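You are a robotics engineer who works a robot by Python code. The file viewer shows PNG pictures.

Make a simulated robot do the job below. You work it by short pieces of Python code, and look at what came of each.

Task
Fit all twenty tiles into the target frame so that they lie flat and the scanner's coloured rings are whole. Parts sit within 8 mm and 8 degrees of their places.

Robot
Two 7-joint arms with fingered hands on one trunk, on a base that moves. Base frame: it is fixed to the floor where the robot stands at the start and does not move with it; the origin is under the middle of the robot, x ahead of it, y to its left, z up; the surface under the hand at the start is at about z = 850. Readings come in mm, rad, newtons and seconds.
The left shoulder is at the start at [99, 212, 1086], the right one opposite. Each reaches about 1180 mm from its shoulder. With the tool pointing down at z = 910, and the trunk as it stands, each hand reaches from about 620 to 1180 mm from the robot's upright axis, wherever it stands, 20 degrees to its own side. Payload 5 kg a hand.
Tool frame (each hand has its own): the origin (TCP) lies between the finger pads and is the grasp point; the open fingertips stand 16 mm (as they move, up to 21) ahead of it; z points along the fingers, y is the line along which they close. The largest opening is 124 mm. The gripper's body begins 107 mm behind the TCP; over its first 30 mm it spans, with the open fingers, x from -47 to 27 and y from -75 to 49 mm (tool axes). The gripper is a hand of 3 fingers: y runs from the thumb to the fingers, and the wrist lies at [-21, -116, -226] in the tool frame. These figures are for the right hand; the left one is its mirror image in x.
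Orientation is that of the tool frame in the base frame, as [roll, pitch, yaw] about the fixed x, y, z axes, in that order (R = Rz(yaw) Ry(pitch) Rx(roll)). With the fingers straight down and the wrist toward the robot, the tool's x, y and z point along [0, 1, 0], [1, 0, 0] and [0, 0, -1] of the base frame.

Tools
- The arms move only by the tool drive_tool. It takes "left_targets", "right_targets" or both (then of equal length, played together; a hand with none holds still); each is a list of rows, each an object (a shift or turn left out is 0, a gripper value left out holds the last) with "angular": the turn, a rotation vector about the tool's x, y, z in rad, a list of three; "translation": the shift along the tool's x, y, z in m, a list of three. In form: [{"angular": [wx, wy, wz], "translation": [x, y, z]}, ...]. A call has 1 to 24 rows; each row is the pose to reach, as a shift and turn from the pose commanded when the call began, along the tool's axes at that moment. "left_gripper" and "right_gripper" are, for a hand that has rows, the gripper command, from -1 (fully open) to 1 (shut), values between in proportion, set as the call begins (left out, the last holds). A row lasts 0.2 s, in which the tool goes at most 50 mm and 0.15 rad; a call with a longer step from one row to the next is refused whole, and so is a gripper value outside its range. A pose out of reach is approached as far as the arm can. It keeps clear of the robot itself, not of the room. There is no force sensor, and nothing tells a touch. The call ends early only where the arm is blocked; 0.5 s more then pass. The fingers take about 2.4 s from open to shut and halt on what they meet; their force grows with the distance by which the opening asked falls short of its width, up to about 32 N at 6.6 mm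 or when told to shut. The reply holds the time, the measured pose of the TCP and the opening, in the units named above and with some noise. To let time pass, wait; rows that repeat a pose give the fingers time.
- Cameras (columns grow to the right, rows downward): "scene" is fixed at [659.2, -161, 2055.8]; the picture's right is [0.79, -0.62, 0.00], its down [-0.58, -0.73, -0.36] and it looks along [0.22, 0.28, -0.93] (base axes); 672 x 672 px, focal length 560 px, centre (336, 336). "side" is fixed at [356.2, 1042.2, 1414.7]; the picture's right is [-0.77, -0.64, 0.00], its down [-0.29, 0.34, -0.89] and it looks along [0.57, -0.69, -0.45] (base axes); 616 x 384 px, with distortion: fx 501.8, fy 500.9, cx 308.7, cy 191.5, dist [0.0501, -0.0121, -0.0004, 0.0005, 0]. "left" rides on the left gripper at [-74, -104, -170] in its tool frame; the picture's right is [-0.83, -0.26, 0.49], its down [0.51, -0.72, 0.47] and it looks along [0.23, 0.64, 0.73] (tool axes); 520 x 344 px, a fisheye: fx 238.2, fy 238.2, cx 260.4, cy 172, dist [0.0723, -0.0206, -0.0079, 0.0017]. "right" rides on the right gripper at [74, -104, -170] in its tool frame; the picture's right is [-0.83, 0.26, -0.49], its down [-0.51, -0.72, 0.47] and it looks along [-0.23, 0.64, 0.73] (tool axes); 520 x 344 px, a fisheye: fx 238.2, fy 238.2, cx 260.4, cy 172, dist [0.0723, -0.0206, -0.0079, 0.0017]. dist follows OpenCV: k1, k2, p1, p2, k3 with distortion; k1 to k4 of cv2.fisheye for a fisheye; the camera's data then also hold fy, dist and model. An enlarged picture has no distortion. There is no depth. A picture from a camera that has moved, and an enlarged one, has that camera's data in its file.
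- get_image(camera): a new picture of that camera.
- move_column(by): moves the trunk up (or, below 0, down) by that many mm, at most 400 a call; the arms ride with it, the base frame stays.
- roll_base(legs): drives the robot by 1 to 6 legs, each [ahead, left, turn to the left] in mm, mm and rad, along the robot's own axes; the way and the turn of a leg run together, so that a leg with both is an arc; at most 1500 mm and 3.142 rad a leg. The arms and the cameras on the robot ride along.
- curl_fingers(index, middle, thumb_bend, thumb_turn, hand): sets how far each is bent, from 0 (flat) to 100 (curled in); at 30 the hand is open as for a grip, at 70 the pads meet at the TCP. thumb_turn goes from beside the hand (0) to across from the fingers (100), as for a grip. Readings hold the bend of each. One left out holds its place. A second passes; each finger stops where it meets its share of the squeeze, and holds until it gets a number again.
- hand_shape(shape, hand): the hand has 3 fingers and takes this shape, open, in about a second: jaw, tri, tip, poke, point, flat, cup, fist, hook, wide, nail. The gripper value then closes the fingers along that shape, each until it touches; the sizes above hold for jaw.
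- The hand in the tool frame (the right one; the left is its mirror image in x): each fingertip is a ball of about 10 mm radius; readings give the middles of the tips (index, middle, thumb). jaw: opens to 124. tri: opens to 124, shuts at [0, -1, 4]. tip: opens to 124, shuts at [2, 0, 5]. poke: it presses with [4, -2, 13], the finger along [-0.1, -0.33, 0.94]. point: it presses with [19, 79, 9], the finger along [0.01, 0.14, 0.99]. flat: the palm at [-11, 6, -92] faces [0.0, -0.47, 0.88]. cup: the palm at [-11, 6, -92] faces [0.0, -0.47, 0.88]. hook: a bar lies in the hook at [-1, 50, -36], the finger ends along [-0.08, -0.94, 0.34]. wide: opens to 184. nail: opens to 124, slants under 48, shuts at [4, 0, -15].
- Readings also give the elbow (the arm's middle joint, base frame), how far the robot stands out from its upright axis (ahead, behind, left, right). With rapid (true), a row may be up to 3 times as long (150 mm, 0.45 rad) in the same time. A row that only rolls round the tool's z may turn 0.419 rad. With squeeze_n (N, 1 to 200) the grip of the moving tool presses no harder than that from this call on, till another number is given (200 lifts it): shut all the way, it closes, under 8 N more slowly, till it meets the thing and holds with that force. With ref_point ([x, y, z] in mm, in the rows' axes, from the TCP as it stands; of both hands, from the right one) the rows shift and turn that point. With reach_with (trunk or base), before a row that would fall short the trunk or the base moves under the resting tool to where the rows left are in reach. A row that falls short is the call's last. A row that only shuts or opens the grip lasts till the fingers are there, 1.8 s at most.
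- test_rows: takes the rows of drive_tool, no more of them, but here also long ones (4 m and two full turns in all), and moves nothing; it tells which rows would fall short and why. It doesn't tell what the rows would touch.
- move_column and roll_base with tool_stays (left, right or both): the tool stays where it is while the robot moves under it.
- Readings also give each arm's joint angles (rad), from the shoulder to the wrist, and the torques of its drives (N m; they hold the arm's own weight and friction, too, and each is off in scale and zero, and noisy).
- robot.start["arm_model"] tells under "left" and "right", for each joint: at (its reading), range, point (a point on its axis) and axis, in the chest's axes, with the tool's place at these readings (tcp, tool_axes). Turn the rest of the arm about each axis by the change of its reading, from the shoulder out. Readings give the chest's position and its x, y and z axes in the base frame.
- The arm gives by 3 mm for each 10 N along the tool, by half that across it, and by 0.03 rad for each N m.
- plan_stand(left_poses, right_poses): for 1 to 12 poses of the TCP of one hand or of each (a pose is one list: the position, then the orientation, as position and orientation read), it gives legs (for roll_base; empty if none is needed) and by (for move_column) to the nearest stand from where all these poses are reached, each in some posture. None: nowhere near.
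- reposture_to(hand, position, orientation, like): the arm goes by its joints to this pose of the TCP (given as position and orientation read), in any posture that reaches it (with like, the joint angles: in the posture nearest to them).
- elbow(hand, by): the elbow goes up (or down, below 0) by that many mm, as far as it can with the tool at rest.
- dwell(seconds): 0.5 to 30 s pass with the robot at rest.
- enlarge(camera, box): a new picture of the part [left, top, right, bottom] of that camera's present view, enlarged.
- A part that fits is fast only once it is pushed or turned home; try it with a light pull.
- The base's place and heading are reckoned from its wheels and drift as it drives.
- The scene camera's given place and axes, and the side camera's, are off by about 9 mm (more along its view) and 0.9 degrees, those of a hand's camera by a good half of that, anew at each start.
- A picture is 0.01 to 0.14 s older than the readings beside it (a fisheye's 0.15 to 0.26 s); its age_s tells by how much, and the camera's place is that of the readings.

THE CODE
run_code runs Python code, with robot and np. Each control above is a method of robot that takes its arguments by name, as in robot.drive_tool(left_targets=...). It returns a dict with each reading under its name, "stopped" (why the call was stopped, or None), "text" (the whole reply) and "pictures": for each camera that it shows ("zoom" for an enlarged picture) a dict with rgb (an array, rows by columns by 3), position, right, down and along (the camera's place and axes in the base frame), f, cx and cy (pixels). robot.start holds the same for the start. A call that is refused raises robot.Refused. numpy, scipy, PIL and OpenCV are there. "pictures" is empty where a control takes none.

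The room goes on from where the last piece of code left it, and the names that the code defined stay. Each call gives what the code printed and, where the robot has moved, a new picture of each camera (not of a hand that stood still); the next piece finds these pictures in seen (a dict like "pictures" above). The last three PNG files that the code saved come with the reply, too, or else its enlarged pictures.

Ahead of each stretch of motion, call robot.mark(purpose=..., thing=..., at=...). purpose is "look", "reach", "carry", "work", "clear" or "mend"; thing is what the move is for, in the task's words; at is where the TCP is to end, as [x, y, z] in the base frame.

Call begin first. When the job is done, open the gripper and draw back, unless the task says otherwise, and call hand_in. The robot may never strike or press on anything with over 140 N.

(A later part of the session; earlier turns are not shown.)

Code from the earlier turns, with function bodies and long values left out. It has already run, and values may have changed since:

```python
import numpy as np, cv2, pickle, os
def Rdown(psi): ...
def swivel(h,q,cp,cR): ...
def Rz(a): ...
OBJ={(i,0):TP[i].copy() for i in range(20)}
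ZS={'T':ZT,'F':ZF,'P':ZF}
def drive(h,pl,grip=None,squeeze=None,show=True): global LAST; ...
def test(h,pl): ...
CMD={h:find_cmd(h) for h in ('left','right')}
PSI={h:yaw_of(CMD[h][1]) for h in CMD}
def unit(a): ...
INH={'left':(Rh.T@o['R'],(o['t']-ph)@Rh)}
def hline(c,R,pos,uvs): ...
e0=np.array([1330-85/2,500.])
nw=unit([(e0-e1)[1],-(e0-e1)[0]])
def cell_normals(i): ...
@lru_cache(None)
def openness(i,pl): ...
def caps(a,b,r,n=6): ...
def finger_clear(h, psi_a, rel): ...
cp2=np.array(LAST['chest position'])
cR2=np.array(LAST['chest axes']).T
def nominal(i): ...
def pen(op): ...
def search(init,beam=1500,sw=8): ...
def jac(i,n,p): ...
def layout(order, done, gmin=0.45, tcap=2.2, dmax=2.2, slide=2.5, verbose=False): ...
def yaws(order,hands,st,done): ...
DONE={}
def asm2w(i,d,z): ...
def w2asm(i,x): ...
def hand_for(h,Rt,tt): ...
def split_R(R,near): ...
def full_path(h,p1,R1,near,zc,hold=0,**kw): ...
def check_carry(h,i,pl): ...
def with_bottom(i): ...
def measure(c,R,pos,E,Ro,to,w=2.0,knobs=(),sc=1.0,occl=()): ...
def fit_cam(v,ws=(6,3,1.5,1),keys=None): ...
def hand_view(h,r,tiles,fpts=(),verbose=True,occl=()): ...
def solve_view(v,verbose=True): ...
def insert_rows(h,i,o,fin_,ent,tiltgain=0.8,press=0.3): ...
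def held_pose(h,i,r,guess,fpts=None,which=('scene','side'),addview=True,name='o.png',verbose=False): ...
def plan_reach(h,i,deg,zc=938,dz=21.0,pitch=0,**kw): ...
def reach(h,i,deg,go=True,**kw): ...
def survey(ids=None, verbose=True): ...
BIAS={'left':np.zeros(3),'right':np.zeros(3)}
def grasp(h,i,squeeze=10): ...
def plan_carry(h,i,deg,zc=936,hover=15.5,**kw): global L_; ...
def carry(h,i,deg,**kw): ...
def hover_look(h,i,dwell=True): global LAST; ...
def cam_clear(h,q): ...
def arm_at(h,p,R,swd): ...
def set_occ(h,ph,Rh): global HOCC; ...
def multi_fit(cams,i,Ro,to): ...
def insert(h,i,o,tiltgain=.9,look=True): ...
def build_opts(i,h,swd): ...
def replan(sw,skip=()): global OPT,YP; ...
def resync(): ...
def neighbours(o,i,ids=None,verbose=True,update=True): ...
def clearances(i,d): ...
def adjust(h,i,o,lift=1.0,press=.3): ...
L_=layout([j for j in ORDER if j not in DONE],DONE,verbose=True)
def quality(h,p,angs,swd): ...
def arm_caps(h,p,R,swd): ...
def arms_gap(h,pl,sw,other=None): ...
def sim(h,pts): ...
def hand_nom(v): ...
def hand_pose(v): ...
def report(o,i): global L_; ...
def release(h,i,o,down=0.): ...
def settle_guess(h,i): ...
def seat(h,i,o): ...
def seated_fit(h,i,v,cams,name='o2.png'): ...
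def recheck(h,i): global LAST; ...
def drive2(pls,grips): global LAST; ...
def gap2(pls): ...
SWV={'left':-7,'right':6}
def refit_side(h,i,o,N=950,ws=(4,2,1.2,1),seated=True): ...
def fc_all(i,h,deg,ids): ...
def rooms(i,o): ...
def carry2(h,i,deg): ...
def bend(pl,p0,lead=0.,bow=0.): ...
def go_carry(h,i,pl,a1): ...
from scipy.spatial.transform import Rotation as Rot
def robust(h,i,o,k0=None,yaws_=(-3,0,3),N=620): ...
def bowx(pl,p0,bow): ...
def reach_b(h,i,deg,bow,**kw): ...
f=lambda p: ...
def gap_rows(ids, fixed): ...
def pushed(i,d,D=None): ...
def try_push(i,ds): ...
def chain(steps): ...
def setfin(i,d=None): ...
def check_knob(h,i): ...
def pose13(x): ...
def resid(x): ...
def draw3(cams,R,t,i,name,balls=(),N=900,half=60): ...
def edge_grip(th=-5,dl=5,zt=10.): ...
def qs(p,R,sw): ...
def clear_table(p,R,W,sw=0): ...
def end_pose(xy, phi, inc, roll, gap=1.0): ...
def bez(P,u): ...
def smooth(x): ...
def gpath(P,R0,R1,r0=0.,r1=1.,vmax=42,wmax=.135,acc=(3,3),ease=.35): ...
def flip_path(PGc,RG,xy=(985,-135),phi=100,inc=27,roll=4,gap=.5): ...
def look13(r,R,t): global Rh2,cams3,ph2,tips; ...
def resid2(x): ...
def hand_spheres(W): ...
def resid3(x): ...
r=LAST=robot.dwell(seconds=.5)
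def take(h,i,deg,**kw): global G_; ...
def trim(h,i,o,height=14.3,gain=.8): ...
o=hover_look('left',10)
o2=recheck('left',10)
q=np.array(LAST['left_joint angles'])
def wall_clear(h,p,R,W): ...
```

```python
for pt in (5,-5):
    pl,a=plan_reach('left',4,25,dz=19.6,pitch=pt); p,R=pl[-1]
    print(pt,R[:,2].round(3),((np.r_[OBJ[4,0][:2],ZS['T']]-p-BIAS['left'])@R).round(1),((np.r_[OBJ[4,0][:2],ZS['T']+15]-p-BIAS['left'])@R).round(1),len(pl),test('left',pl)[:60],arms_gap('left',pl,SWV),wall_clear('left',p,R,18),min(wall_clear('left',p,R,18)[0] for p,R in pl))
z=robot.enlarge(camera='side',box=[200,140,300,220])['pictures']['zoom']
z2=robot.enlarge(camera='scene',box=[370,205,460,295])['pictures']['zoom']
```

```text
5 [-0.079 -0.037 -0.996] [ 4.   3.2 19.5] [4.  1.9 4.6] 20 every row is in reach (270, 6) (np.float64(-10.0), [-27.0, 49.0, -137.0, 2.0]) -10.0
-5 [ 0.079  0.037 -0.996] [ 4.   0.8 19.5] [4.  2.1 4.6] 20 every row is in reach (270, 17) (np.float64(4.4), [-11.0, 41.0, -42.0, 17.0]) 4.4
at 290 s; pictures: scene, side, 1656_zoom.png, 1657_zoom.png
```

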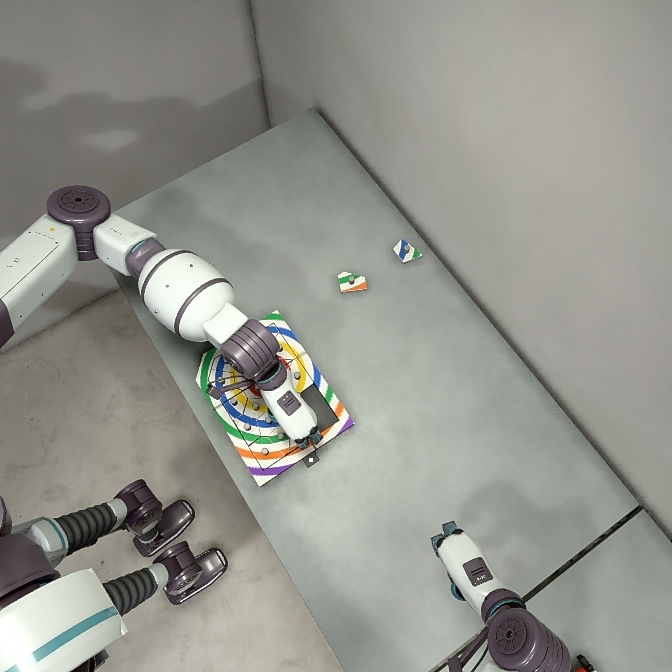

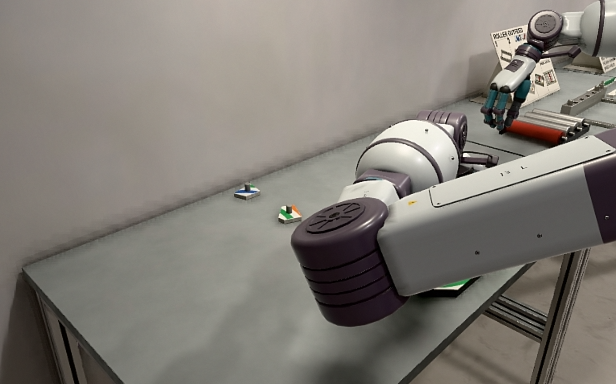

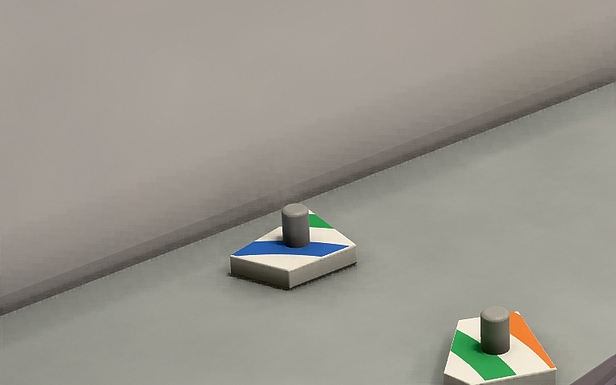

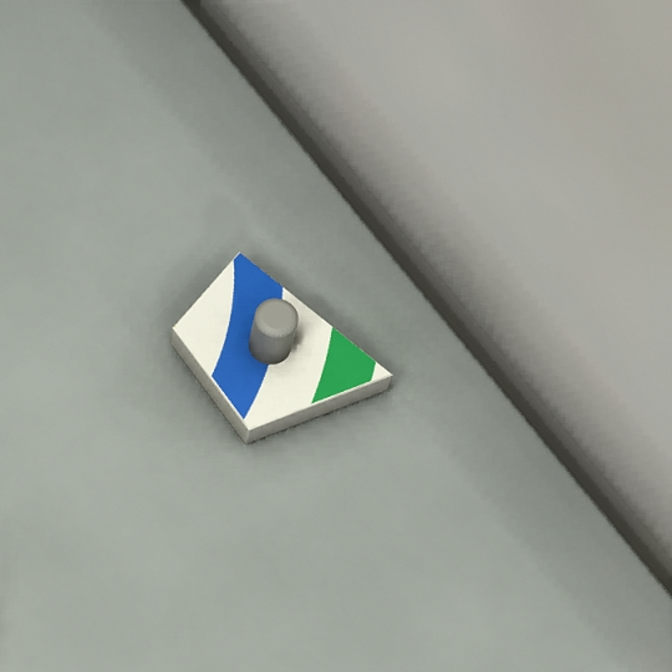

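```python
RL=np.array(robot.start['arm_model']['left']['range'])
pl,a=plan_reach('left',4,22,dz=19.6,pitch=-5); p,R=pl[-1]
ms=[]
for dd in (-20,-16,-8):
    Rp=Rz(np.radians(dd))@R; pp=np.r_[nominal(4),900]-Rp@[4,2,0]
    for sw in (-25,-15):
        q=np.array(arm_at('left',pp,Rp,sw)[0]); m=np.minimum(q-RL[:,0],RL[:,1]-q); print(dd,sw,q.round(2),m.min().round(2),m.argmin()); ms.append(m.min())
assert min(ms)>.1
release('left',10,o2)
r=reach('left',4,22,dz=19.6,pitch=-5,ramp=2.6); survey([5,10,13,19]); k=check_knob('left',4)
```

```text
-20 -25 [ 1.35  0.47 -1.36  2.18  0.31 -1.78  1.46] 0.23 5
-20 -15 [ 1.52  0.49 -1.53  2.18  0.41 -1.72  1.61] 0.29 5
-16 -25 [ 1.36  0.45 -1.37  2.16  0.31 -1.83  1.52] 0.18 5
-16 -15 [ 1.52  0.46 -1.54  2.16  0.41 -1.77  1.67] 0.23 5
-8 -25 [ 1.38  0.4  -1.39  2.14  0.31 -1.93  1.64] 0.07 5
-8 -15 [ 1.54  0.42 -1.55  2.14  0.44 -1.88  1.8 ] 0.13 5
Traceback (most recent call last):
  File "code182", line 8, in <module>
    assert min(ms)>.1
           ^^^^^^^^^^
AssertionError
at 290 s; pictures: none, as the robot has not moved
```

```python
pl,a=plan_reach('left',4,14,dz=19.6,pitch=-5,ramp=2.6)
wc=min(wall_clear('left',p,R,18)[0] for p,R in pl); print(wc,arms_gap('left',pl,SWV)); assert wc>3.5
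release('left',10,o2)
r=reach('left',4,14,dz=19.6,pitch=-5,ramp=2.6); survey([5,10,13,19]); k=check_knob('left',4)
```

```text
4.2 (269, 14)
reach left 4 20 rows; every row is in reach
left t 296.2 pos [1205.5  261.4  882.8] err [-1.2  1.6  1. ] [-2.8  3.1 -4.1] open 19.7 elbow [ 711.  505. 1112.] q [ 1.56  0.35 -1.23  1.11  0.52 -1.16  1.07] chest z 1291.2
  placed 5 240 0.13 moved [-0.06  1.79  0.64] asm [-1.98  3.36  1.06]
  placed 10 261 0.09 moved [-0.16  0.09  0.11] asm [-1.74  0.74  0.42]
  placed 13 272 0.12 moved [-0.12 -0.29  0.09] asm [-0.64  1.57  0.17]
  placed 19 289 0.08 moved [-0. -0. -0.] asm [0.93 1.12 0.01]
  knob in tool [ 3.  -0.  20.6] model [ 4.  -0.7 20.6] n [118] frac 0.97 swivel -21 cam [-87.  69.]
at 296 s; pictures: scene, left, side, k.png
```

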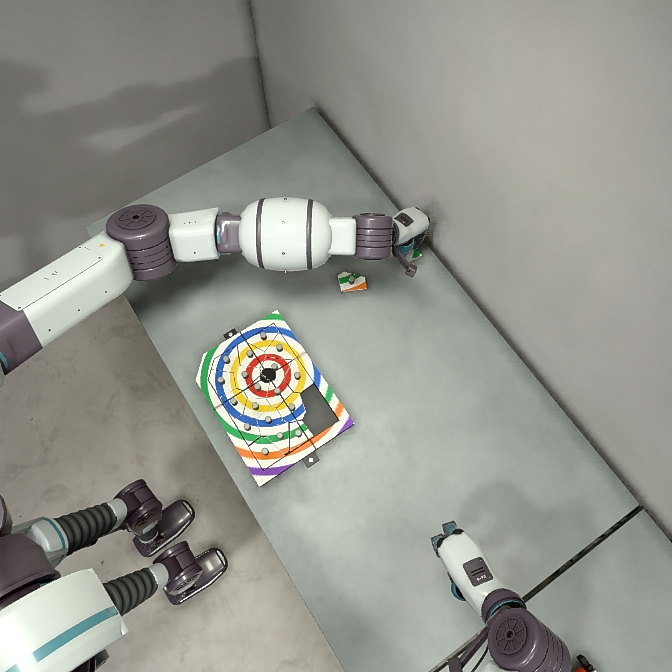

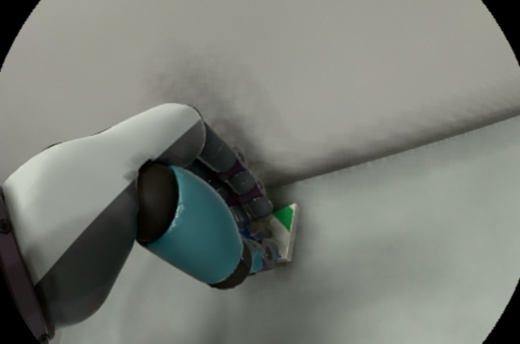

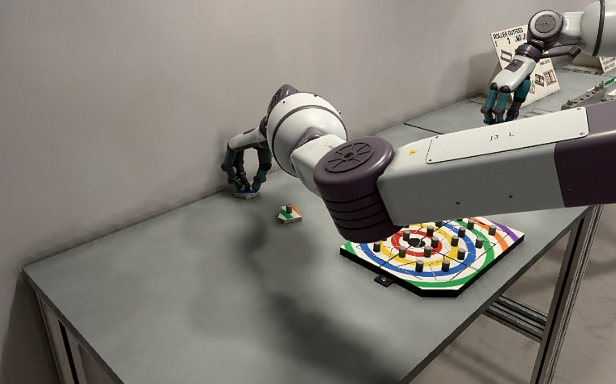

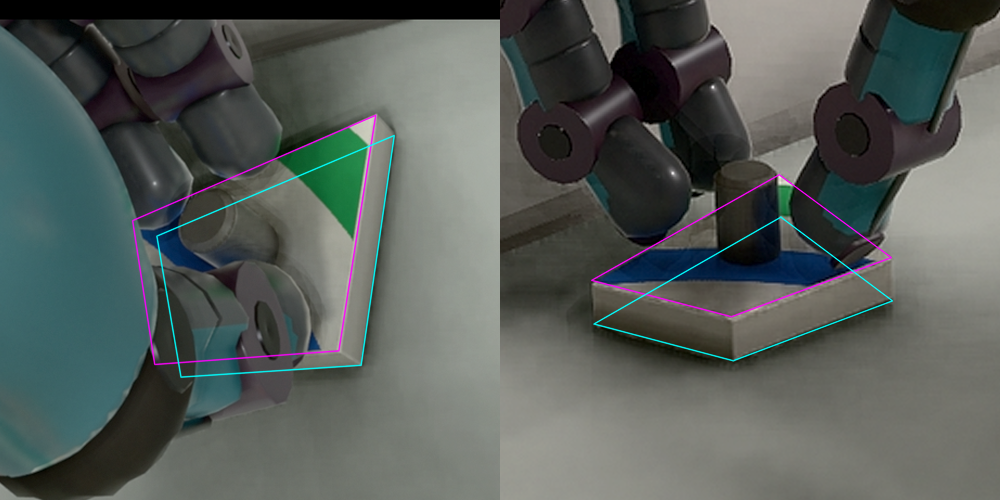

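```python
survey()
h='left'; i=4
G_=g=grasp(h,i); assert g['frac']>.8 and g['n'][0]>40 and 16.3<INH[h][1][2]<22.3
a_=(INH[h][0].copy(),INH[h][1].copy()); settle_guess(h,i)
print('settle',np.degrees(Rot.from_matrix(INH[h][0]@a_[0].T).as_rotvec()).round(1),(INH[h][1]-a_[1]).round(1))
# keep the measured lean; expect only the usual small nod on lifting
INH[h]=(Rot.from_rotvec(np.radians([0,0,0])).as_matrix()@a_[0],a_[1]+[0,-.6,-.3])
pl,a1,ok=plan_carry(h,i,-2,ramp=3.0,vmax=38); print(ok,min(wall_clear(h,p,R,5)[0] for p,R in pl),pl[-1][1][:,2].round(3))
assert ok
o=go_carry(h,i,pl,a1)
```

```text
placed 1 278 0.08 moved [ 0. -0. -0.] asm [-0.42  0.86  0.12]
  placed 0 243 0.07 moved [ 0. -0. -0.] asm [0.81 0.21 0.3 ]
  placed 3 283 0.12 moved [ 0. -0. -0.] asm [0.73 0.82 0.08]
  placed 15 265 0.08 moved [-0. -0. -0.] asm [0.82 0.15 0.09]
  placed 2 276 0.10 moved [ 0.  0. -0.] asm [-0.    0.79  0.07]
  placed 8 227 0.08 moved [ 0.  0. -0.] asm [0.48 1.9  0.29]
  placed 6 242 0.09 moved [ 0. -0. -0.] asm [ 0.29  0.45 -0.28]
  placed 19 289 0.08 moved [ 0. -0. -0.] asm [0.93 1.12 0.01]
  placed 12 261 0.11 moved [-0.    0.01 -0.  ] asm [-0.5   1.38 -0.5 ]
  placed 14 176 0.16 moved [0.2  0.4  0.47] asm [-0.19  1.05  0.59]
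  placed 11 240 0.10 moved [-0.01  0.    0.  ] asm [-0.21  1.75 -0.22]
  placed 16 198 0.18 moved [-0.37  1.03  1.26] asm [-0.11  1.99  0.88]
  placed 18 215 0.08 moved [-0.23  0.11  0.33] asm [ 0.31  2.33 -0.14]
  placed 17 212 0.15 moved [-0.11  1.52  0.9 ] asm [-0.13  2.91  0.98]
  placed 13 272 0.12 moved [-0. -0. -0.] asm [-0.64  1.57  0.17]
  placed 9 289 0.08 moved [0.   0.   0.01] asm [-0.65 -0.22  0.22]
  placed 5 241 0.12 moved [-0.01  0.    0.  ] asm [-1.99  3.36  1.06]
  placed 10 261 0.09 moved [ 0. -0.  0.] asm [-1.73  0.74  0.42]
  tips [[-9.3, 11.4, 4.2], [16.2, 9.7, 4.2], [-0.5, -14.4, 2.9]] opening 5.1
  in hand [ 3.2 -0.4 19.1] tilt [-1.7  3.1] turned 1.9 shift [ 0.5 -0.7  1.1] n [127] frac 0.99
settle [-0.8 -1.3 -1.8] [ 0.  -0.2  0.4]
4:1.6 7:1.7
carry left 4 17 rows to -1 deg; clear 18.3; every row is in reach final [-0.36  1.52  0.04] entry [-0.43 -0.34]
True 10.3 [ 0.055 -0.03  -0.998]
  arms, wall (279, 14)
left t 302.1 pos [808.1 108.5 902.6] err [ 0.4 -0.1 -0.2] [-1.6 -0.6  3.8] open 5.6 elbow [ 650.  575. 1049.] q [ 1.39  0.5  -1.37  2.18  0.39 -1.7   1.46] chest z 1290.8
  swivel -23 cam [-85.  72.]
BA rms 0.140 Z {'T': np.float64(861.73), 'F': np.float64(867.69), 'P': np.float64(867.69)} sdZ 0.90 sc 0.9975 F [762.41 217.91] -4.82 [0.22 0.21]
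  tile 4 t [810.94 112.05 882.37] yaw -1.54 tilt [-2.47  1.93] n [126] frac 0.99 rms 0.06 sd [0.43 0.34 0.16] [0.23 0.13 0.54]
  tile 4 t [810.61 111.8  883.1 ] yaw -1.57 tilt [-2.78  2.23] n [128, 96, 2] frac 0.99 rms 0.08 sd [0.29 0.29 0.11] [0.07 0.04 0.16]
  frame pts 594 nz [ 0.6 -1.  -0.2  1.   0.7  1.2] in hand [ 2.9 -0.4 18.9] [1.1 5.4] asm [ 2.39 -0.08  3.25] height 15.41
  nb 19 [70, 41] frac 1.00 sd 0.18 asm [0.87 1.02 0.01] was [0.93 1.12 0.01] 
  nb 13 [232, 156] frac 0.98 sd 0.13 asm [-0.64  1.63  0.21] was [-0.64  1.57  0.17] 
  entry [-0.43 -0.32  0.04] room 1.6 final [-0.11  1.45  0.04] error [2.82 0.24 3.21] tilt [-2.8  2.2] hand-only diff [ 0.33  0.25 -0.73] true-cmd [ 2.2  0.9 -0.7]
at 303 s; pictures: scene, left, side, g.png, o.png
```

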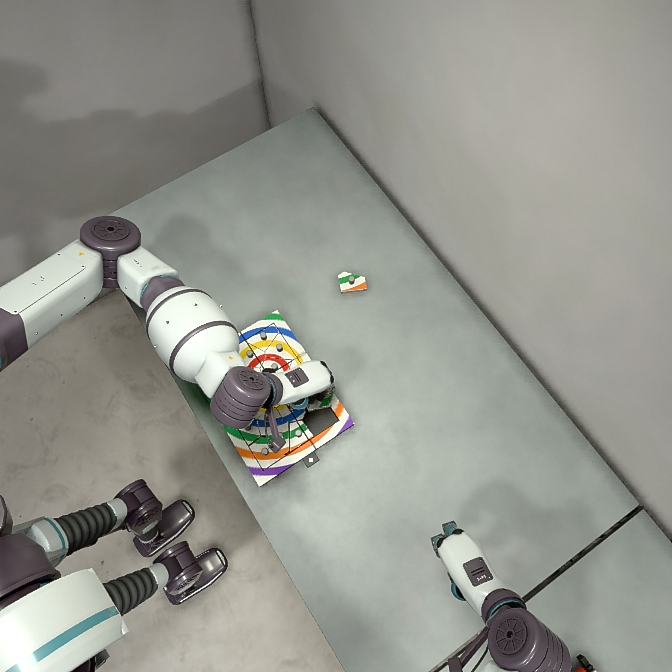

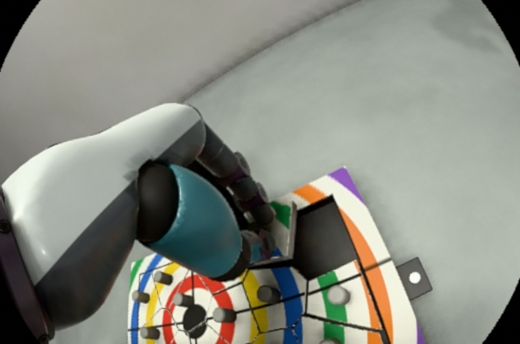

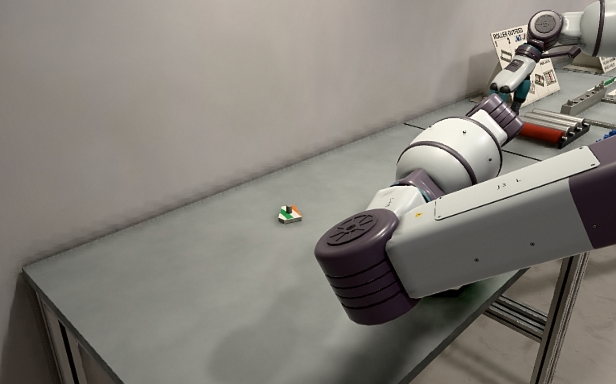

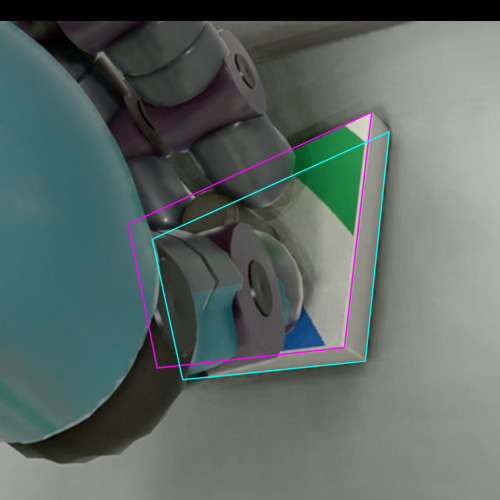

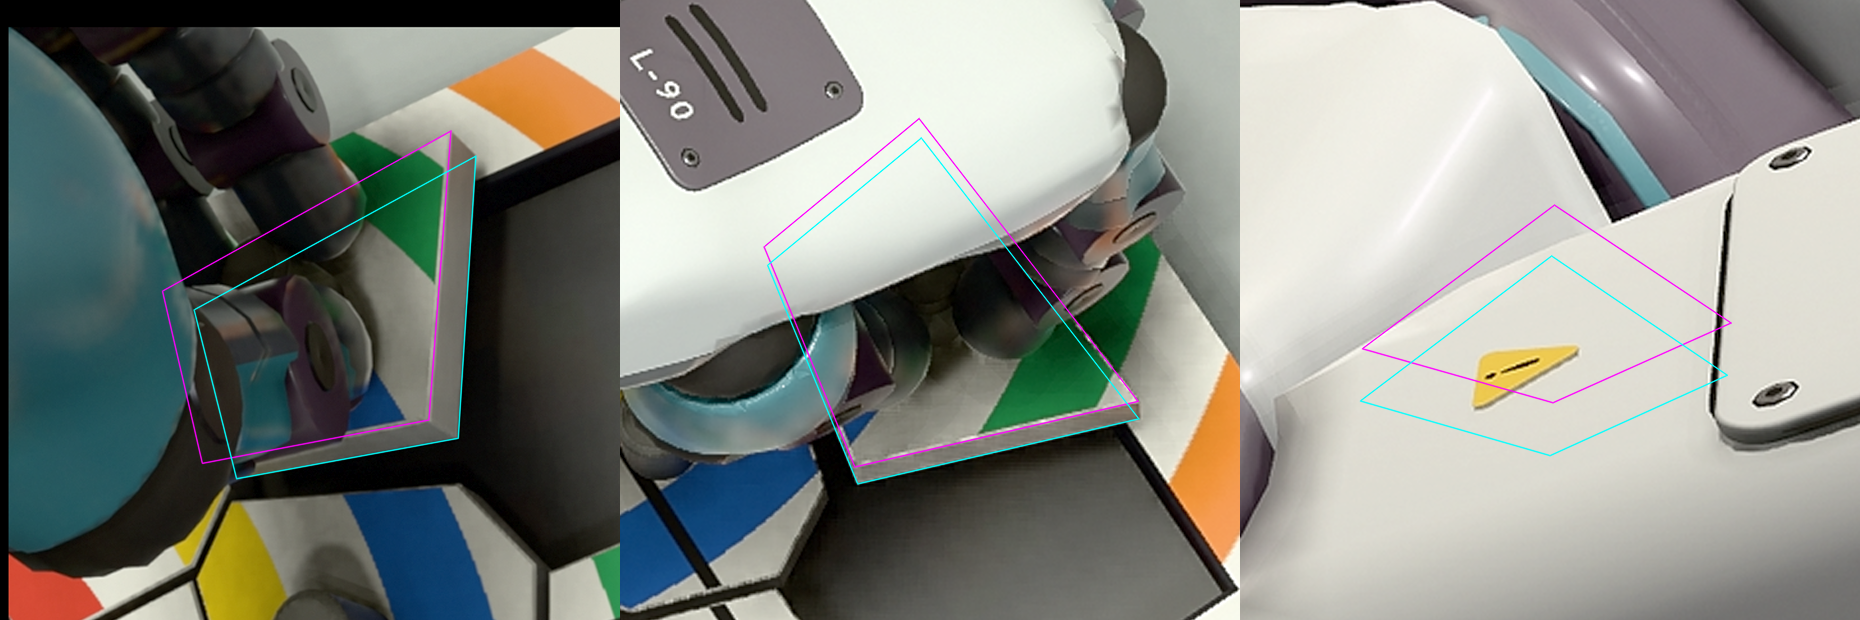

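```python
for e in ([-1.4,-7,0],[-1.2,-6,0]): print(e,clearances(4,np.array(e)))
for d in ((0,1.5,0),(0.2,2.2,0),(.3,2.8,0),(.3,3.3,0)): print(clearances(4,np.array(d,float))); chain([(4,d)])
print(fc_all(4,'left',-4.5,list(DONE)))
```

```text
[-1.4, -7, 0] {13: [2.4, 2.3], 19: [8.8, 8.8], 'w': [2.6, 2.5]}
[-1.2, -6, 0] {13: [2.4, 2.2], 19: [7.8, 7.8], 'w': [2.4, 2.3]}
{13: [1.7, 1.6], 19: [0.4, 0.4], 'w': [1.2, 1.1]}
4 [0.  1.5 0. ] True {}
7:1.7
     7 [-0.5  0.8  0. ] [-0.5  0.8  0. ] 1.7
{13: [1.7, 1.6], 19: [-0.3, -0.3], 'w': [1.0, 0.9]}
4 [0.2 2.2 0. ] True {19: [-0.0, 0.3]}
7:1.7
     7 [-0.5  0.8  0. ] [-0.5  0.8  0. ] 1.7
{13: [1.7, 1.5], 19: [-0.8, -0.9], 'w': [0.9, 0.8]}
4 [0.3 2.8 0. ] True {15: [-0.1, 0.6], 19: [-0.1, 0.8]}
7:1.7
     7 [-0.5  0.8  0. ] [-0.5  0.8  0. ] 1.7
{13: [1.6, 1.4], 19: [-1.3, -1.4], 'w': [0.9, 0.8]}
4 [0.3 3.3 0. ] True {15: [-0.1, 1.1], 6: [-0.2, 0.3], 19: [-0.1, 1.3]}
7:1.7
     7 [-0.5  0.8  0. ] [-0.5  0.8  0. ] 1.7
{19: 35.4, 11: 50.0, 13: 11.3, 10: 43.1}
at 303 s; pictures: none, as the robot has not moved
```

```python
L_[4]=(np.array([0,2.4,0.]),np.array([-1.25,-6.2,0.]),2.3)
o2=seat('left',4,o)
```

```text
left t 304.4 pos [804.4 109.9 887.7] err [-0.2 -0.7  1.7] [ 1.7  4.  -0.1] open 5.9 elbow [ 647.  578. 1044.] q [ 1.38  0.51 -1.41  2.18  0.33 -1.67  1.41] chest z 1290.8
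  seated 4 asm [-0.76  2.93 -0.17] height 0.34 (by grip 0.06) tilt [ 0.4 -0.4] n [66, 69] frac 1.00 rms 0.10 slip [0.1 0.3 0.3]
  nb 19 [37, 89] frac 1.00 sd 0.25 asm [ 0.68  1.98 -0.3 ] was [0.87 1.02 0.01] 
  nb 13 [211, 122] frac 0.96 sd 0.15 asm [-0.67  1.64  0.19] was [-0.64  1.63  0.21] 
  off target [-0.76  0.53 -0.17] gaps {13: [0.7, 0.4], 19: [-0.1, -0.1], 'w': [2.1, 1.8]}
at 305 s; pictures: scene, left, side, o2.png
```

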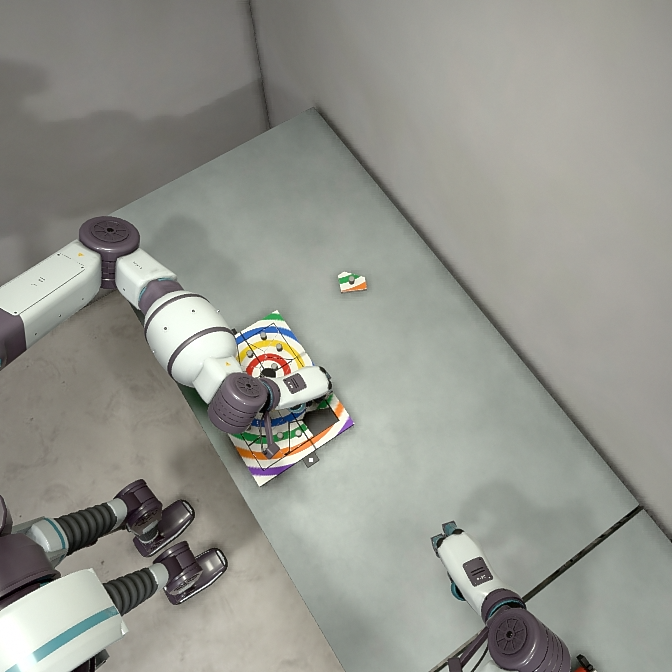

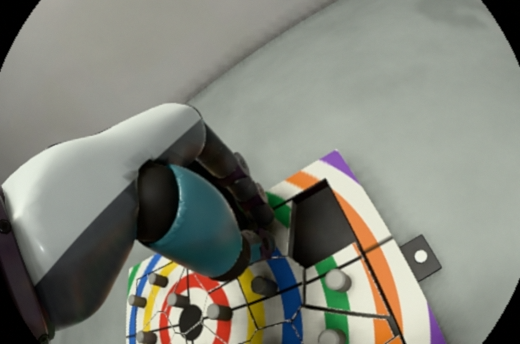

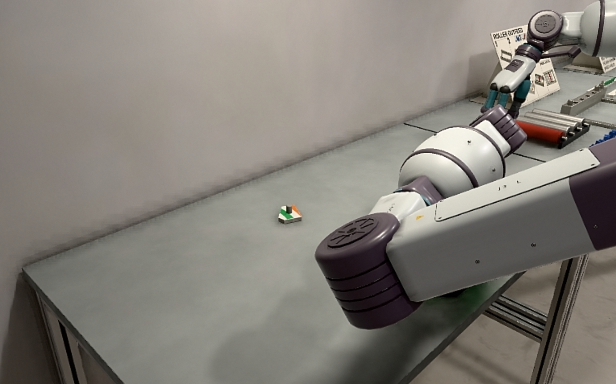

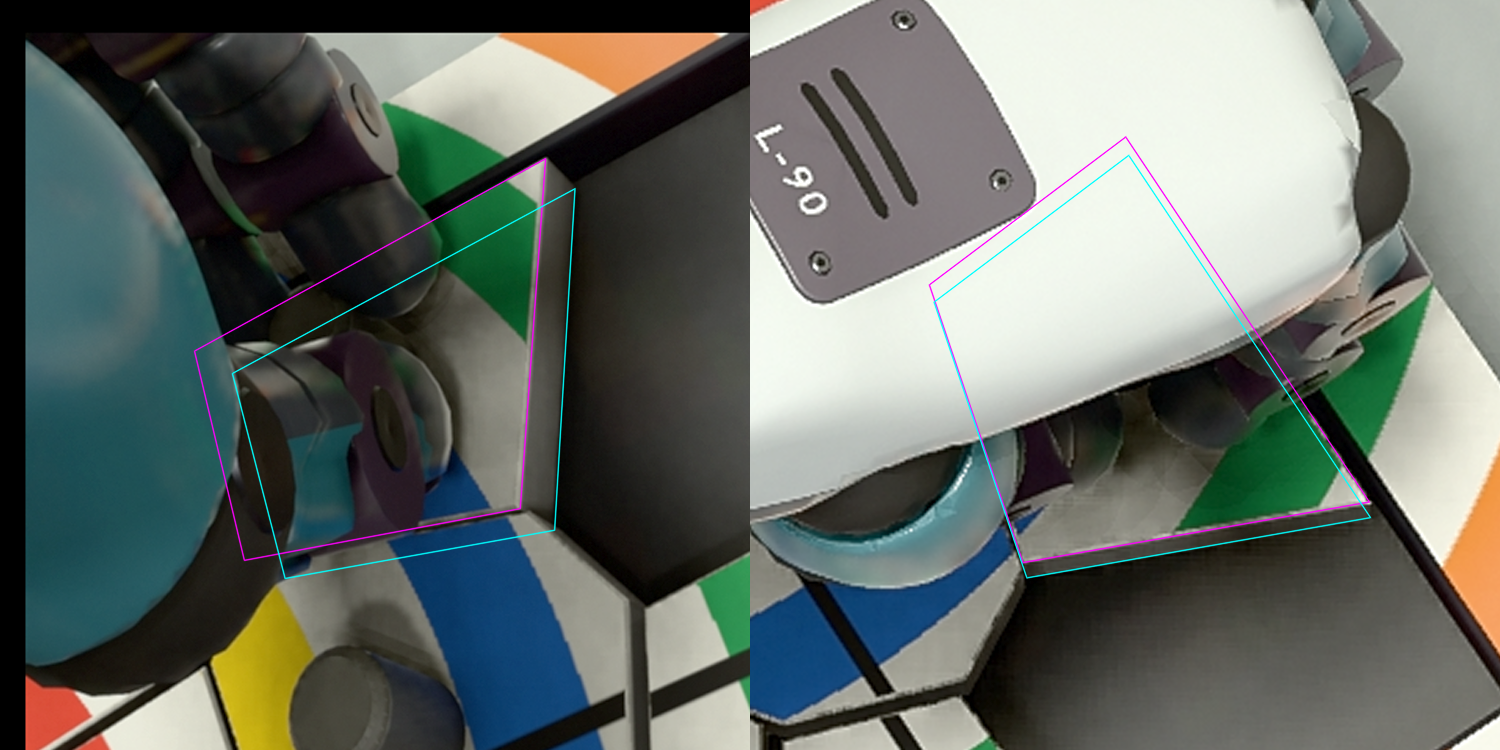

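```python
BIAS['left']=np.array([1.4,1.1,0.])
SWV['left']=-23
pl,a=plan_reach('left',7,-42,dz=19.3); print(test('left',pl),arms_gap('left',pl,SWV)); assert test('left',pl).startswith('every')
release('left',4,o2)
r=reach('left',7,-42,dz=19.3); survey([4,19,15,13,10]); k=check_knob('left',7)
```

```text
every row is in reach (286, 166)
reach left 7 14 rows; every row is in reach
left t 309.6 pos [1046.9  280.8  881.1] err [-0.8  0.4  0.1] [-2.5  1.7  3.2] open 16.7 elbow [ 636.  660. 1131.] q [ 1.55  0.71 -1.3   1.53  1.22 -0.89  0.06] chest z 1290.9
  placed 4 259 0.10 moved [ 0.06 -0.27 -0.1 ] asm [-0.68  2.67 -0.26]
  placed 19 286 0.13 moved [0.13 0.15 0.14] asm [ 0.8   2.14 -0.16]
  placed 15 268 0.10 moved [-0.03  0.82  0.15] asm [0.72 0.97 0.24]
  placed 13 274 0.12 moved [ 0.02 -0.08 -0.02] asm [-0.64  1.57  0.18]
  placed 10 261 0.09 moved [-0. -0. -0.] asm [-1.74  0.74  0.42]
  knob in tool [ 4.4  2.1 18.8] model [ 5.9  2.  18.8] n [107] frac 0.87 swivel -12 cam [-18. 109.]
at 310 s; pictures: scene, left, side, k.png
```

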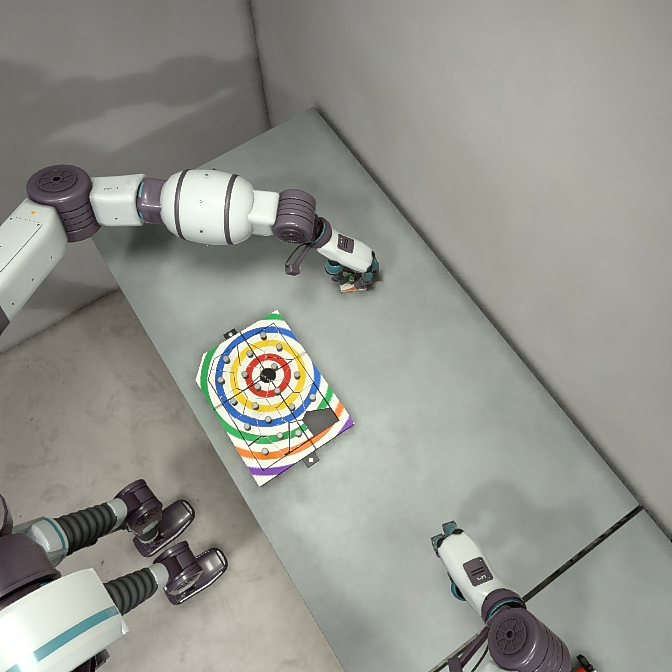

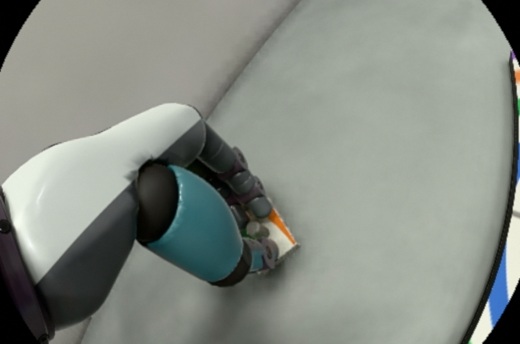

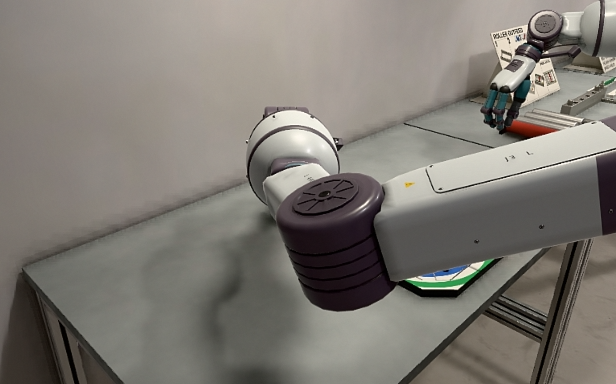

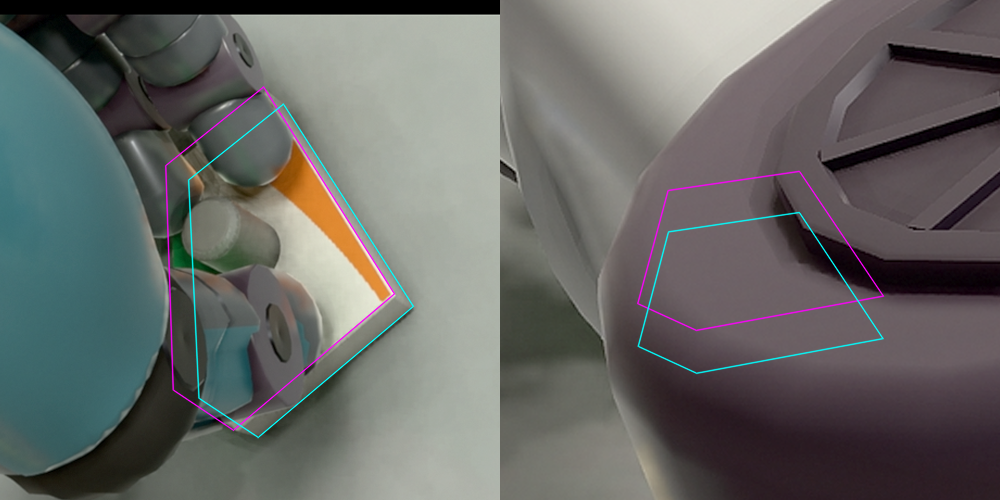

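```python
o=take('left',7,-19)
```

```text
tips [[-8.2, 8.2, 5.3], [14.7, 12.1, 4.8], [-0.7, -12.5, 3.3]] opening 2.9
  in hand [ 5.   1.6 18.6] tilt [-0.2 -0.3] turned 2.8 shift [-0.8 -0.2 -0.1] n [159] frac 1.00
7:1.7
carry left 7 14 rows to -19 deg; clear 10.0; every row is in reach final [-0.49  0.79  0.03] entry [-0.49  0.79]
  arms, wall (261, 166)
left t 314.4 pos [784.8  64.1 902.9] err [-0.6  0.6  0.8] [-1.  -0.4 -4.4] open 2.9 elbow [ 666.  565. 1062.] q [ 1.44  0.48 -1.42  2.18  0.46 -1.52  1.24] chest z 1290.9
  swivel -20 cam [-85.  71.]
BA rms 0.140 Z {'T': np.float64(861.74), 'F': np.float64(867.69), 'P': np.float64(867.69)} sdZ 0.90 sc 0.9976 F [762.41 217.89] -4.82 [0.22 0.21]
  tile 7 t [790.83  68.44 884.13] yaw -5.64 tilt [-0.97 -0.87] n [169] frac 0.99 rms 0.05 sd [0.24 0.47 0.11] [0.18 0.06 0.41]
  tile 7 t [790.6   68.43 884.66] yaw -5.74 tilt [-1.18 -1.15] n [170, 72, 0] frac 0.97 rms 0.10 sd [0.21 0.46 0.1 ] [0.17 0.05 0.38]
  frame pts 560 nz [ 0.5  0.3 -0.1 -0.   0.4 -0.3] in hand [ 4.9  1.2 17.9] [0.6 1. ] asm [-0.37  0.75 -0.92] height 16.96
  nb 10 [236, 191] frac 1.00 sd 0.11 asm [-1.87  0.74  0.4 ] was [-1.74  0.74  0.42] 
  nb 4 [45, 23] frac 1.00 sd 0.30 asm [-0.89  2.54 -0.65] was [-0.68  2.67 -0.26] 
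  nb 13 [214, 0] frac 0.91 sd 0.19 asm [-0.76  1.66  0.22] was [-0.64  1.57  0.18] 
  entry [-0.54  0.85  0.03] room 1.7 final [-0.54  0.85  0.03] error [ 0.17 -0.1  -0.95] tilt [-1.2 -1.2] hand-only diff [ 0.23  0.01 -0.53] true-cmd [1.7 1.  0.3]
at 315 s; pictures: scene, left, side, g.png, o.png
```

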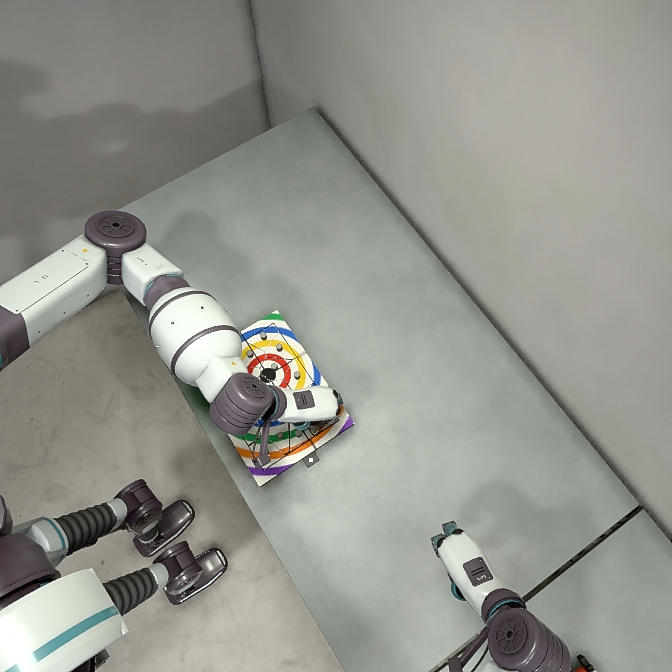

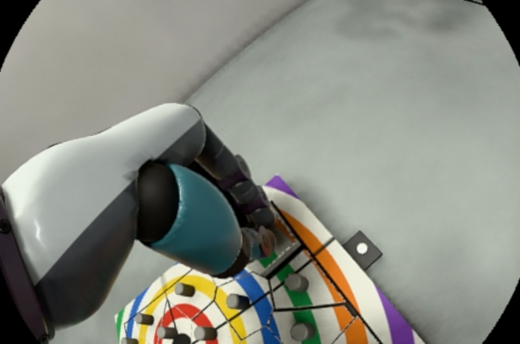

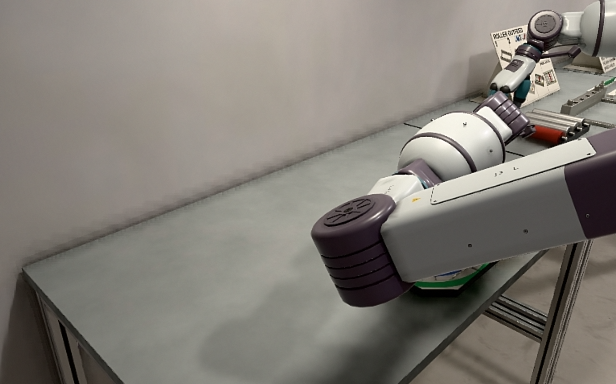

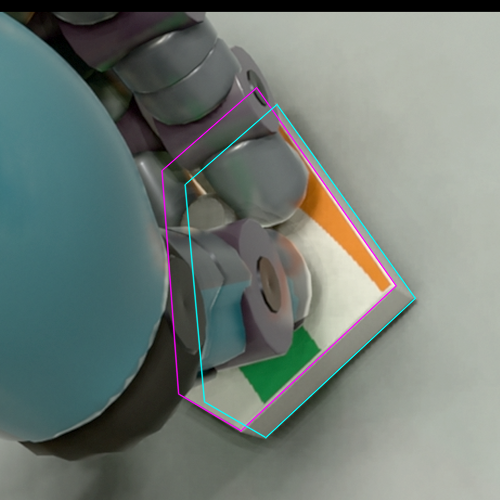

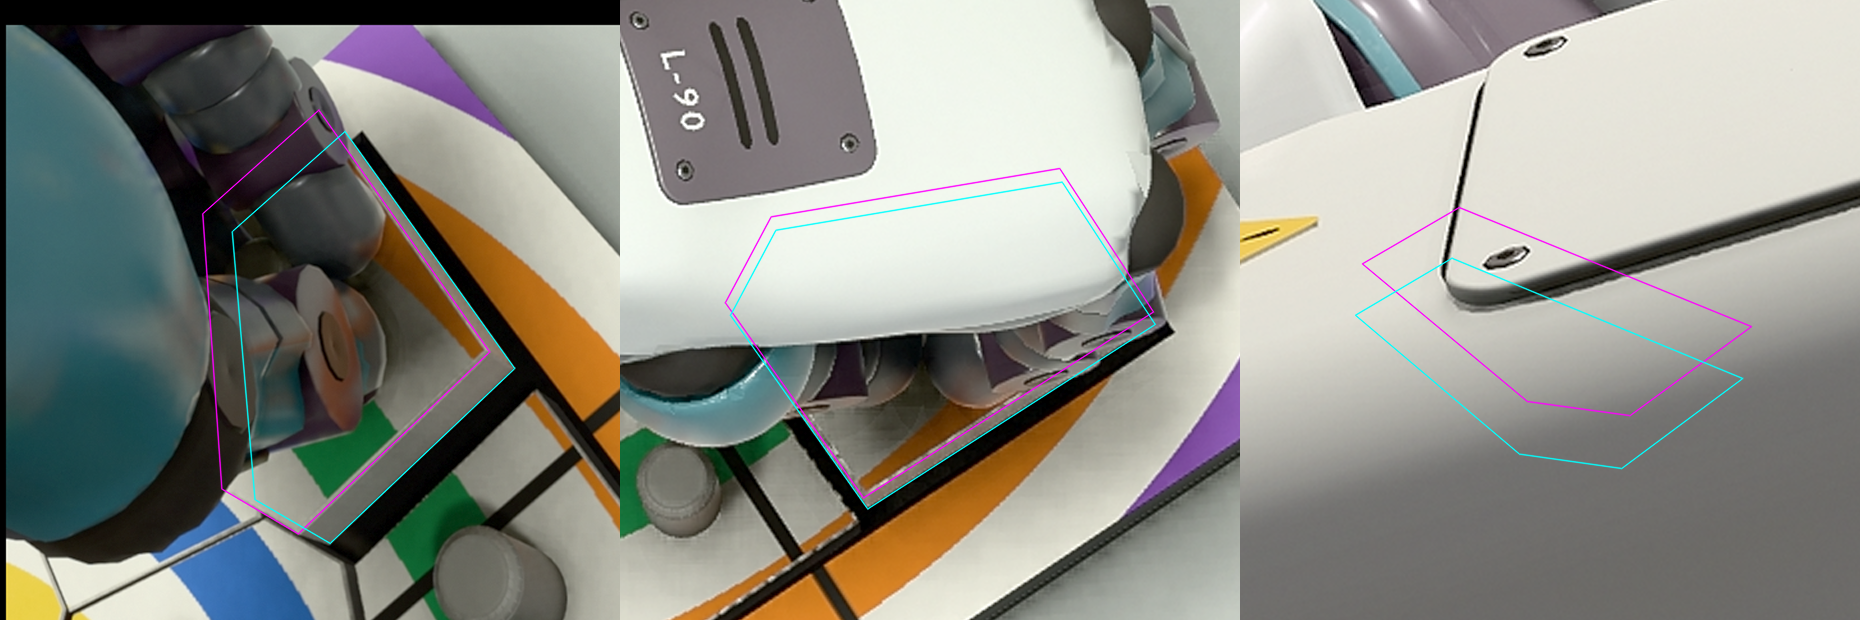

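```python
o2=seat('left',7,o)
```

```text
left t 316.6 pos [786.1  63.3 885.8] err [0.5 0.1 1.8] [-3.1  1.1  0.1] open 3.2 elbow [ 664.  558. 1059.] q [ 1.43  0.47 -1.44  2.15  0.46 -1.52  1.26] chest z 1290.4
  seated 7 asm [0.37 0.67 0.51] height -0.28 (by grip 0.16) tilt [ 0.3 -0.1] n [97, 52] frac 1.00 rms 0.07 slip [ 0.4  0.1 -0.4]
  nb 10 [231, 177] frac 1.00 sd 0.12 asm [-1.82  0.76  0.4 ] was [-1.87  0.74  0.4 ] 
  nb 4 [12, 51] frac 1.00 sd 0.56 asm [-0.66  2.54 -0.13] was [-0.89  2.54 -0.65] 
  nb 13 [201, 0] frac 0.88 sd 0.20 asm [-0.67  1.72  0.23] was [-0.76  1.66  0.22] 
  off target [ 0.91 -0.18  0.48] gaps {10: [3.1, 3.2], 13: [2.4, 2.5], 4: [2.5, 2.0], 'w': [1.3, 1.8, 0.7, 0.9]}
at 317 s; pictures: scene, left, side, o2.png
```

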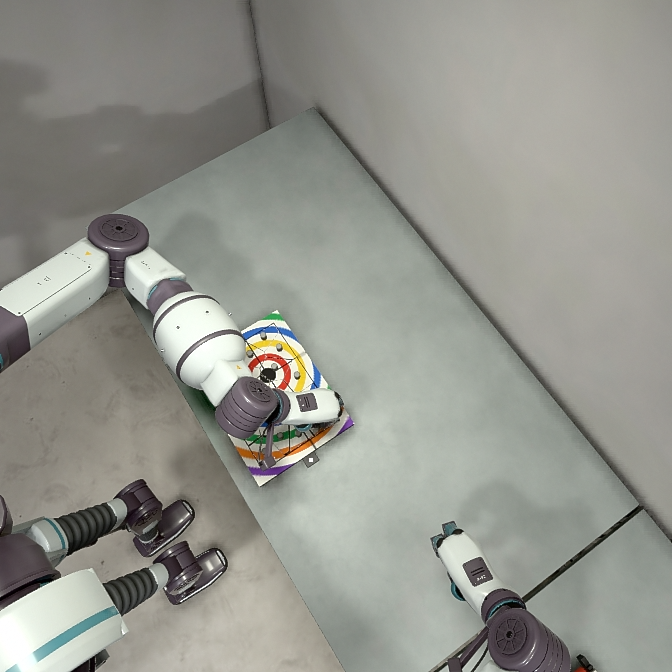

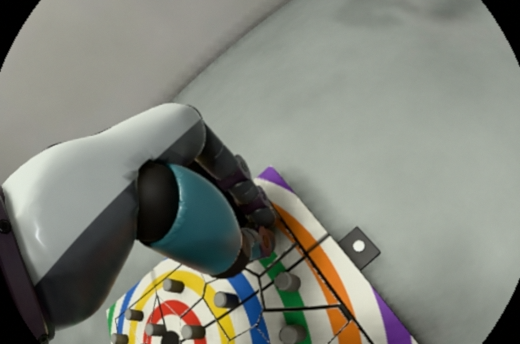

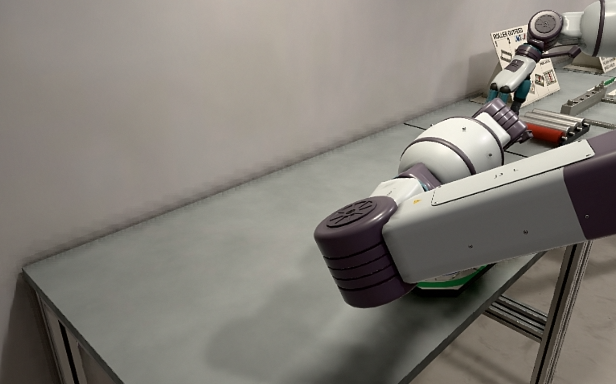

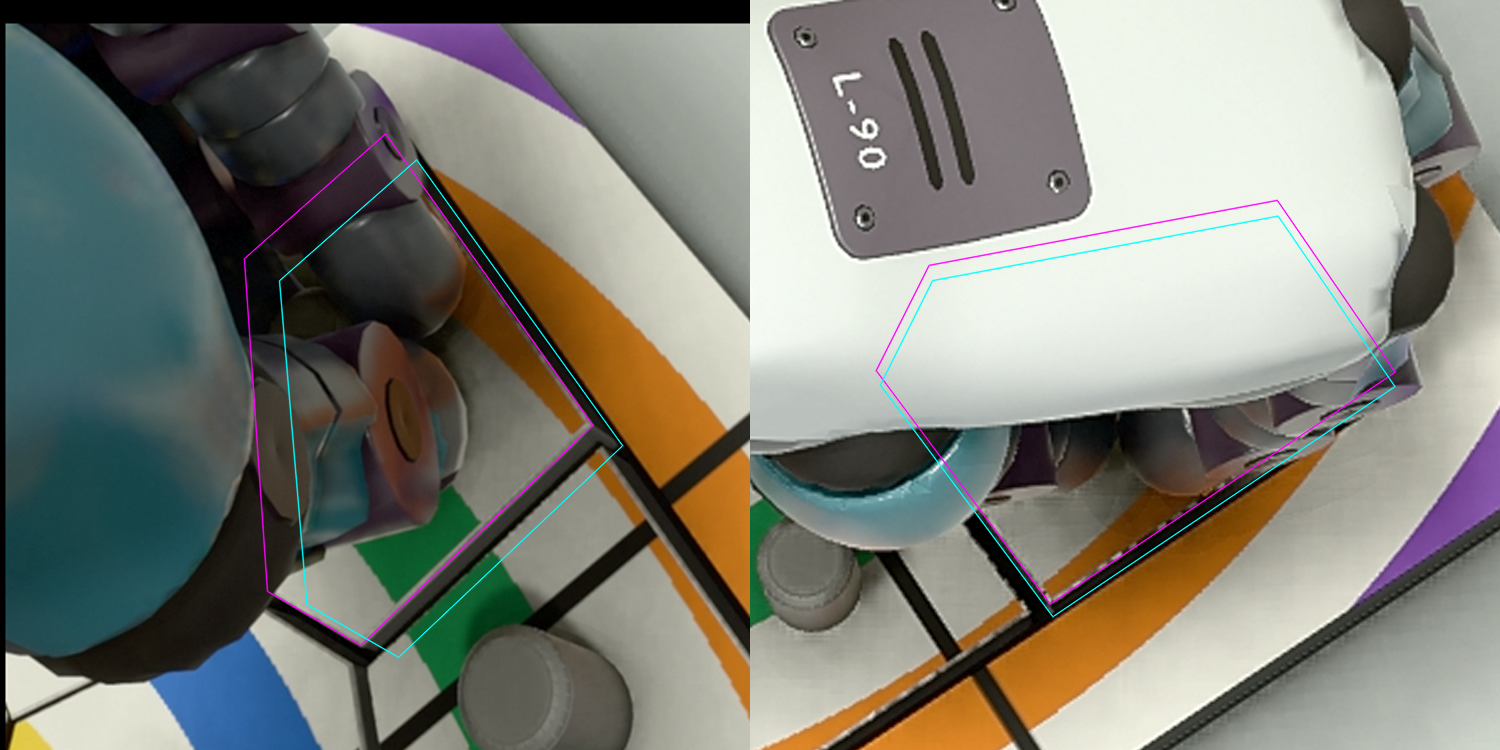

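```python
h='left'; p0,R0=CMD[h]; pk=np.array([930,470,1010.]); Rk=Rdown(np.radians(-45))
plP=gpath([p0,p0+[0,0,80],p0+[40,110,105],pk],R0,Rk,r0=.15,r1=1,vmax=44,wmax=.12,acc=(2.2,2.5)); print(len(plP),test(h,plP),[p.round().tolist() for p,R in plP[:4]],arms_gap(h,plP,SWV))
assert test(h,plP).startswith('every')
release('left',7,o2)
robot.mark(purpose='clear',thing='tile',at=pk.tolist())
drive(h,plP); PSI[h]=np.radians(-45)
survey()
print(len(DONE),'worst mm %.1f deg %.1f'%(max(np.hypot(*d[:2]) for d in DONE.values()),max(abs(np.degrees(d[2])) for d in DONE.values())))
z=robot.enlarge(camera='scene',box=[180,295,380,495])
z=robot.enlarge(camera='side',box=[330,185,530,310])
```

```text
13 every row is in reach [[786.0, 64.0, 898.0], [791.0, 78.0, 927.0], [803.0, 111.0, 952.0], [816.0, 149.0, 967.0]] (261, 301)
left t 321.7 pos [ 929.9  470.3 1011.6] err [-0.1  0.3  1.6] [-4.7 -1.8 -0.4] open 19.1 elbow [ 490.  805. 1217.] q [ 1.57  1.17 -1.18  1.84  1.54 -0.99 -0.18] chest z 1293.2
  placed 1 278 0.08 moved [ 0.  0. -0.] asm [-0.42  0.86  0.12]
  placed 0 242 0.12 moved [-0.06  0.05 -0.02] asm [0.75 0.26 0.28]
  placed 3 283 0.12 moved [-0.    0.   -0.01] asm [0.73 0.83 0.07]
  placed 15 269 0.10 moved [ 0. -0. -0.] asm [0.73 0.97 0.24]
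  placed 2 276 0.10 moved [ 0.  0. -0.] asm [-0.    0.79  0.07]
  placed 8 227 0.09 moved [ 0.    0.01 -0.01] asm [0.49 1.91 0.29]
  placed 6 244 0.11 moved [-0.09  0.25  0.02] asm [ 0.19  0.69 -0.26]
  placed 19 284 0.13 moved [0.   0.   0.01] asm [ 0.81  2.14 -0.16]
  placed 12 260 0.11 moved [ 0.  0. -0.] asm [-0.5   1.38 -0.5 ]
  placed 14 175 0.16 moved [-0.   -0.    0.01] asm [-0.19  1.05  0.6 ]
  placed 11 241 0.09 moved [ 0. -0.  0.] asm [-0.21  1.75 -0.21]
  placed 16 199 0.18 moved [-0.  0. -0.] asm [-0.11  1.99  0.88]
  placed 18 215 0.08 moved [ 0.01  0.   -0.  ] asm [ 0.32  2.33 -0.14]
  placed 17 212 0.15 moved [-0.  0. -0.] asm [-0.14  2.91  0.98]
  placed 13 273 0.12 moved [ 0.01 -0.15 -0.06] asm [-0.64  1.57  0.17]
  placed 9 289 0.08 moved [ 0.  0. -0.] asm [-0.65 -0.22  0.22]
  placed 5 241 0.12 moved [-0.  0. -0.] asm [-1.99  3.36  1.06]
  placed 10 261 0.10 moved [ 0.07 -0.03  0.02] asm [-1.74  0.74  0.42]
  placed 4 259 0.10 moved [-0.01  0.14 -0.13] asm [-0.68  2.67 -0.27]
  placed 7 289 0.06 moved [0.02 0.06 0.2 ] asm [0.38 0.73 0.71]
20 worst mm 3.9 deg 1.1
at 322 s; pictures: scene, left, side, 1805_zoom.png, 1806_zoom.png, 1807_zoom.png
```

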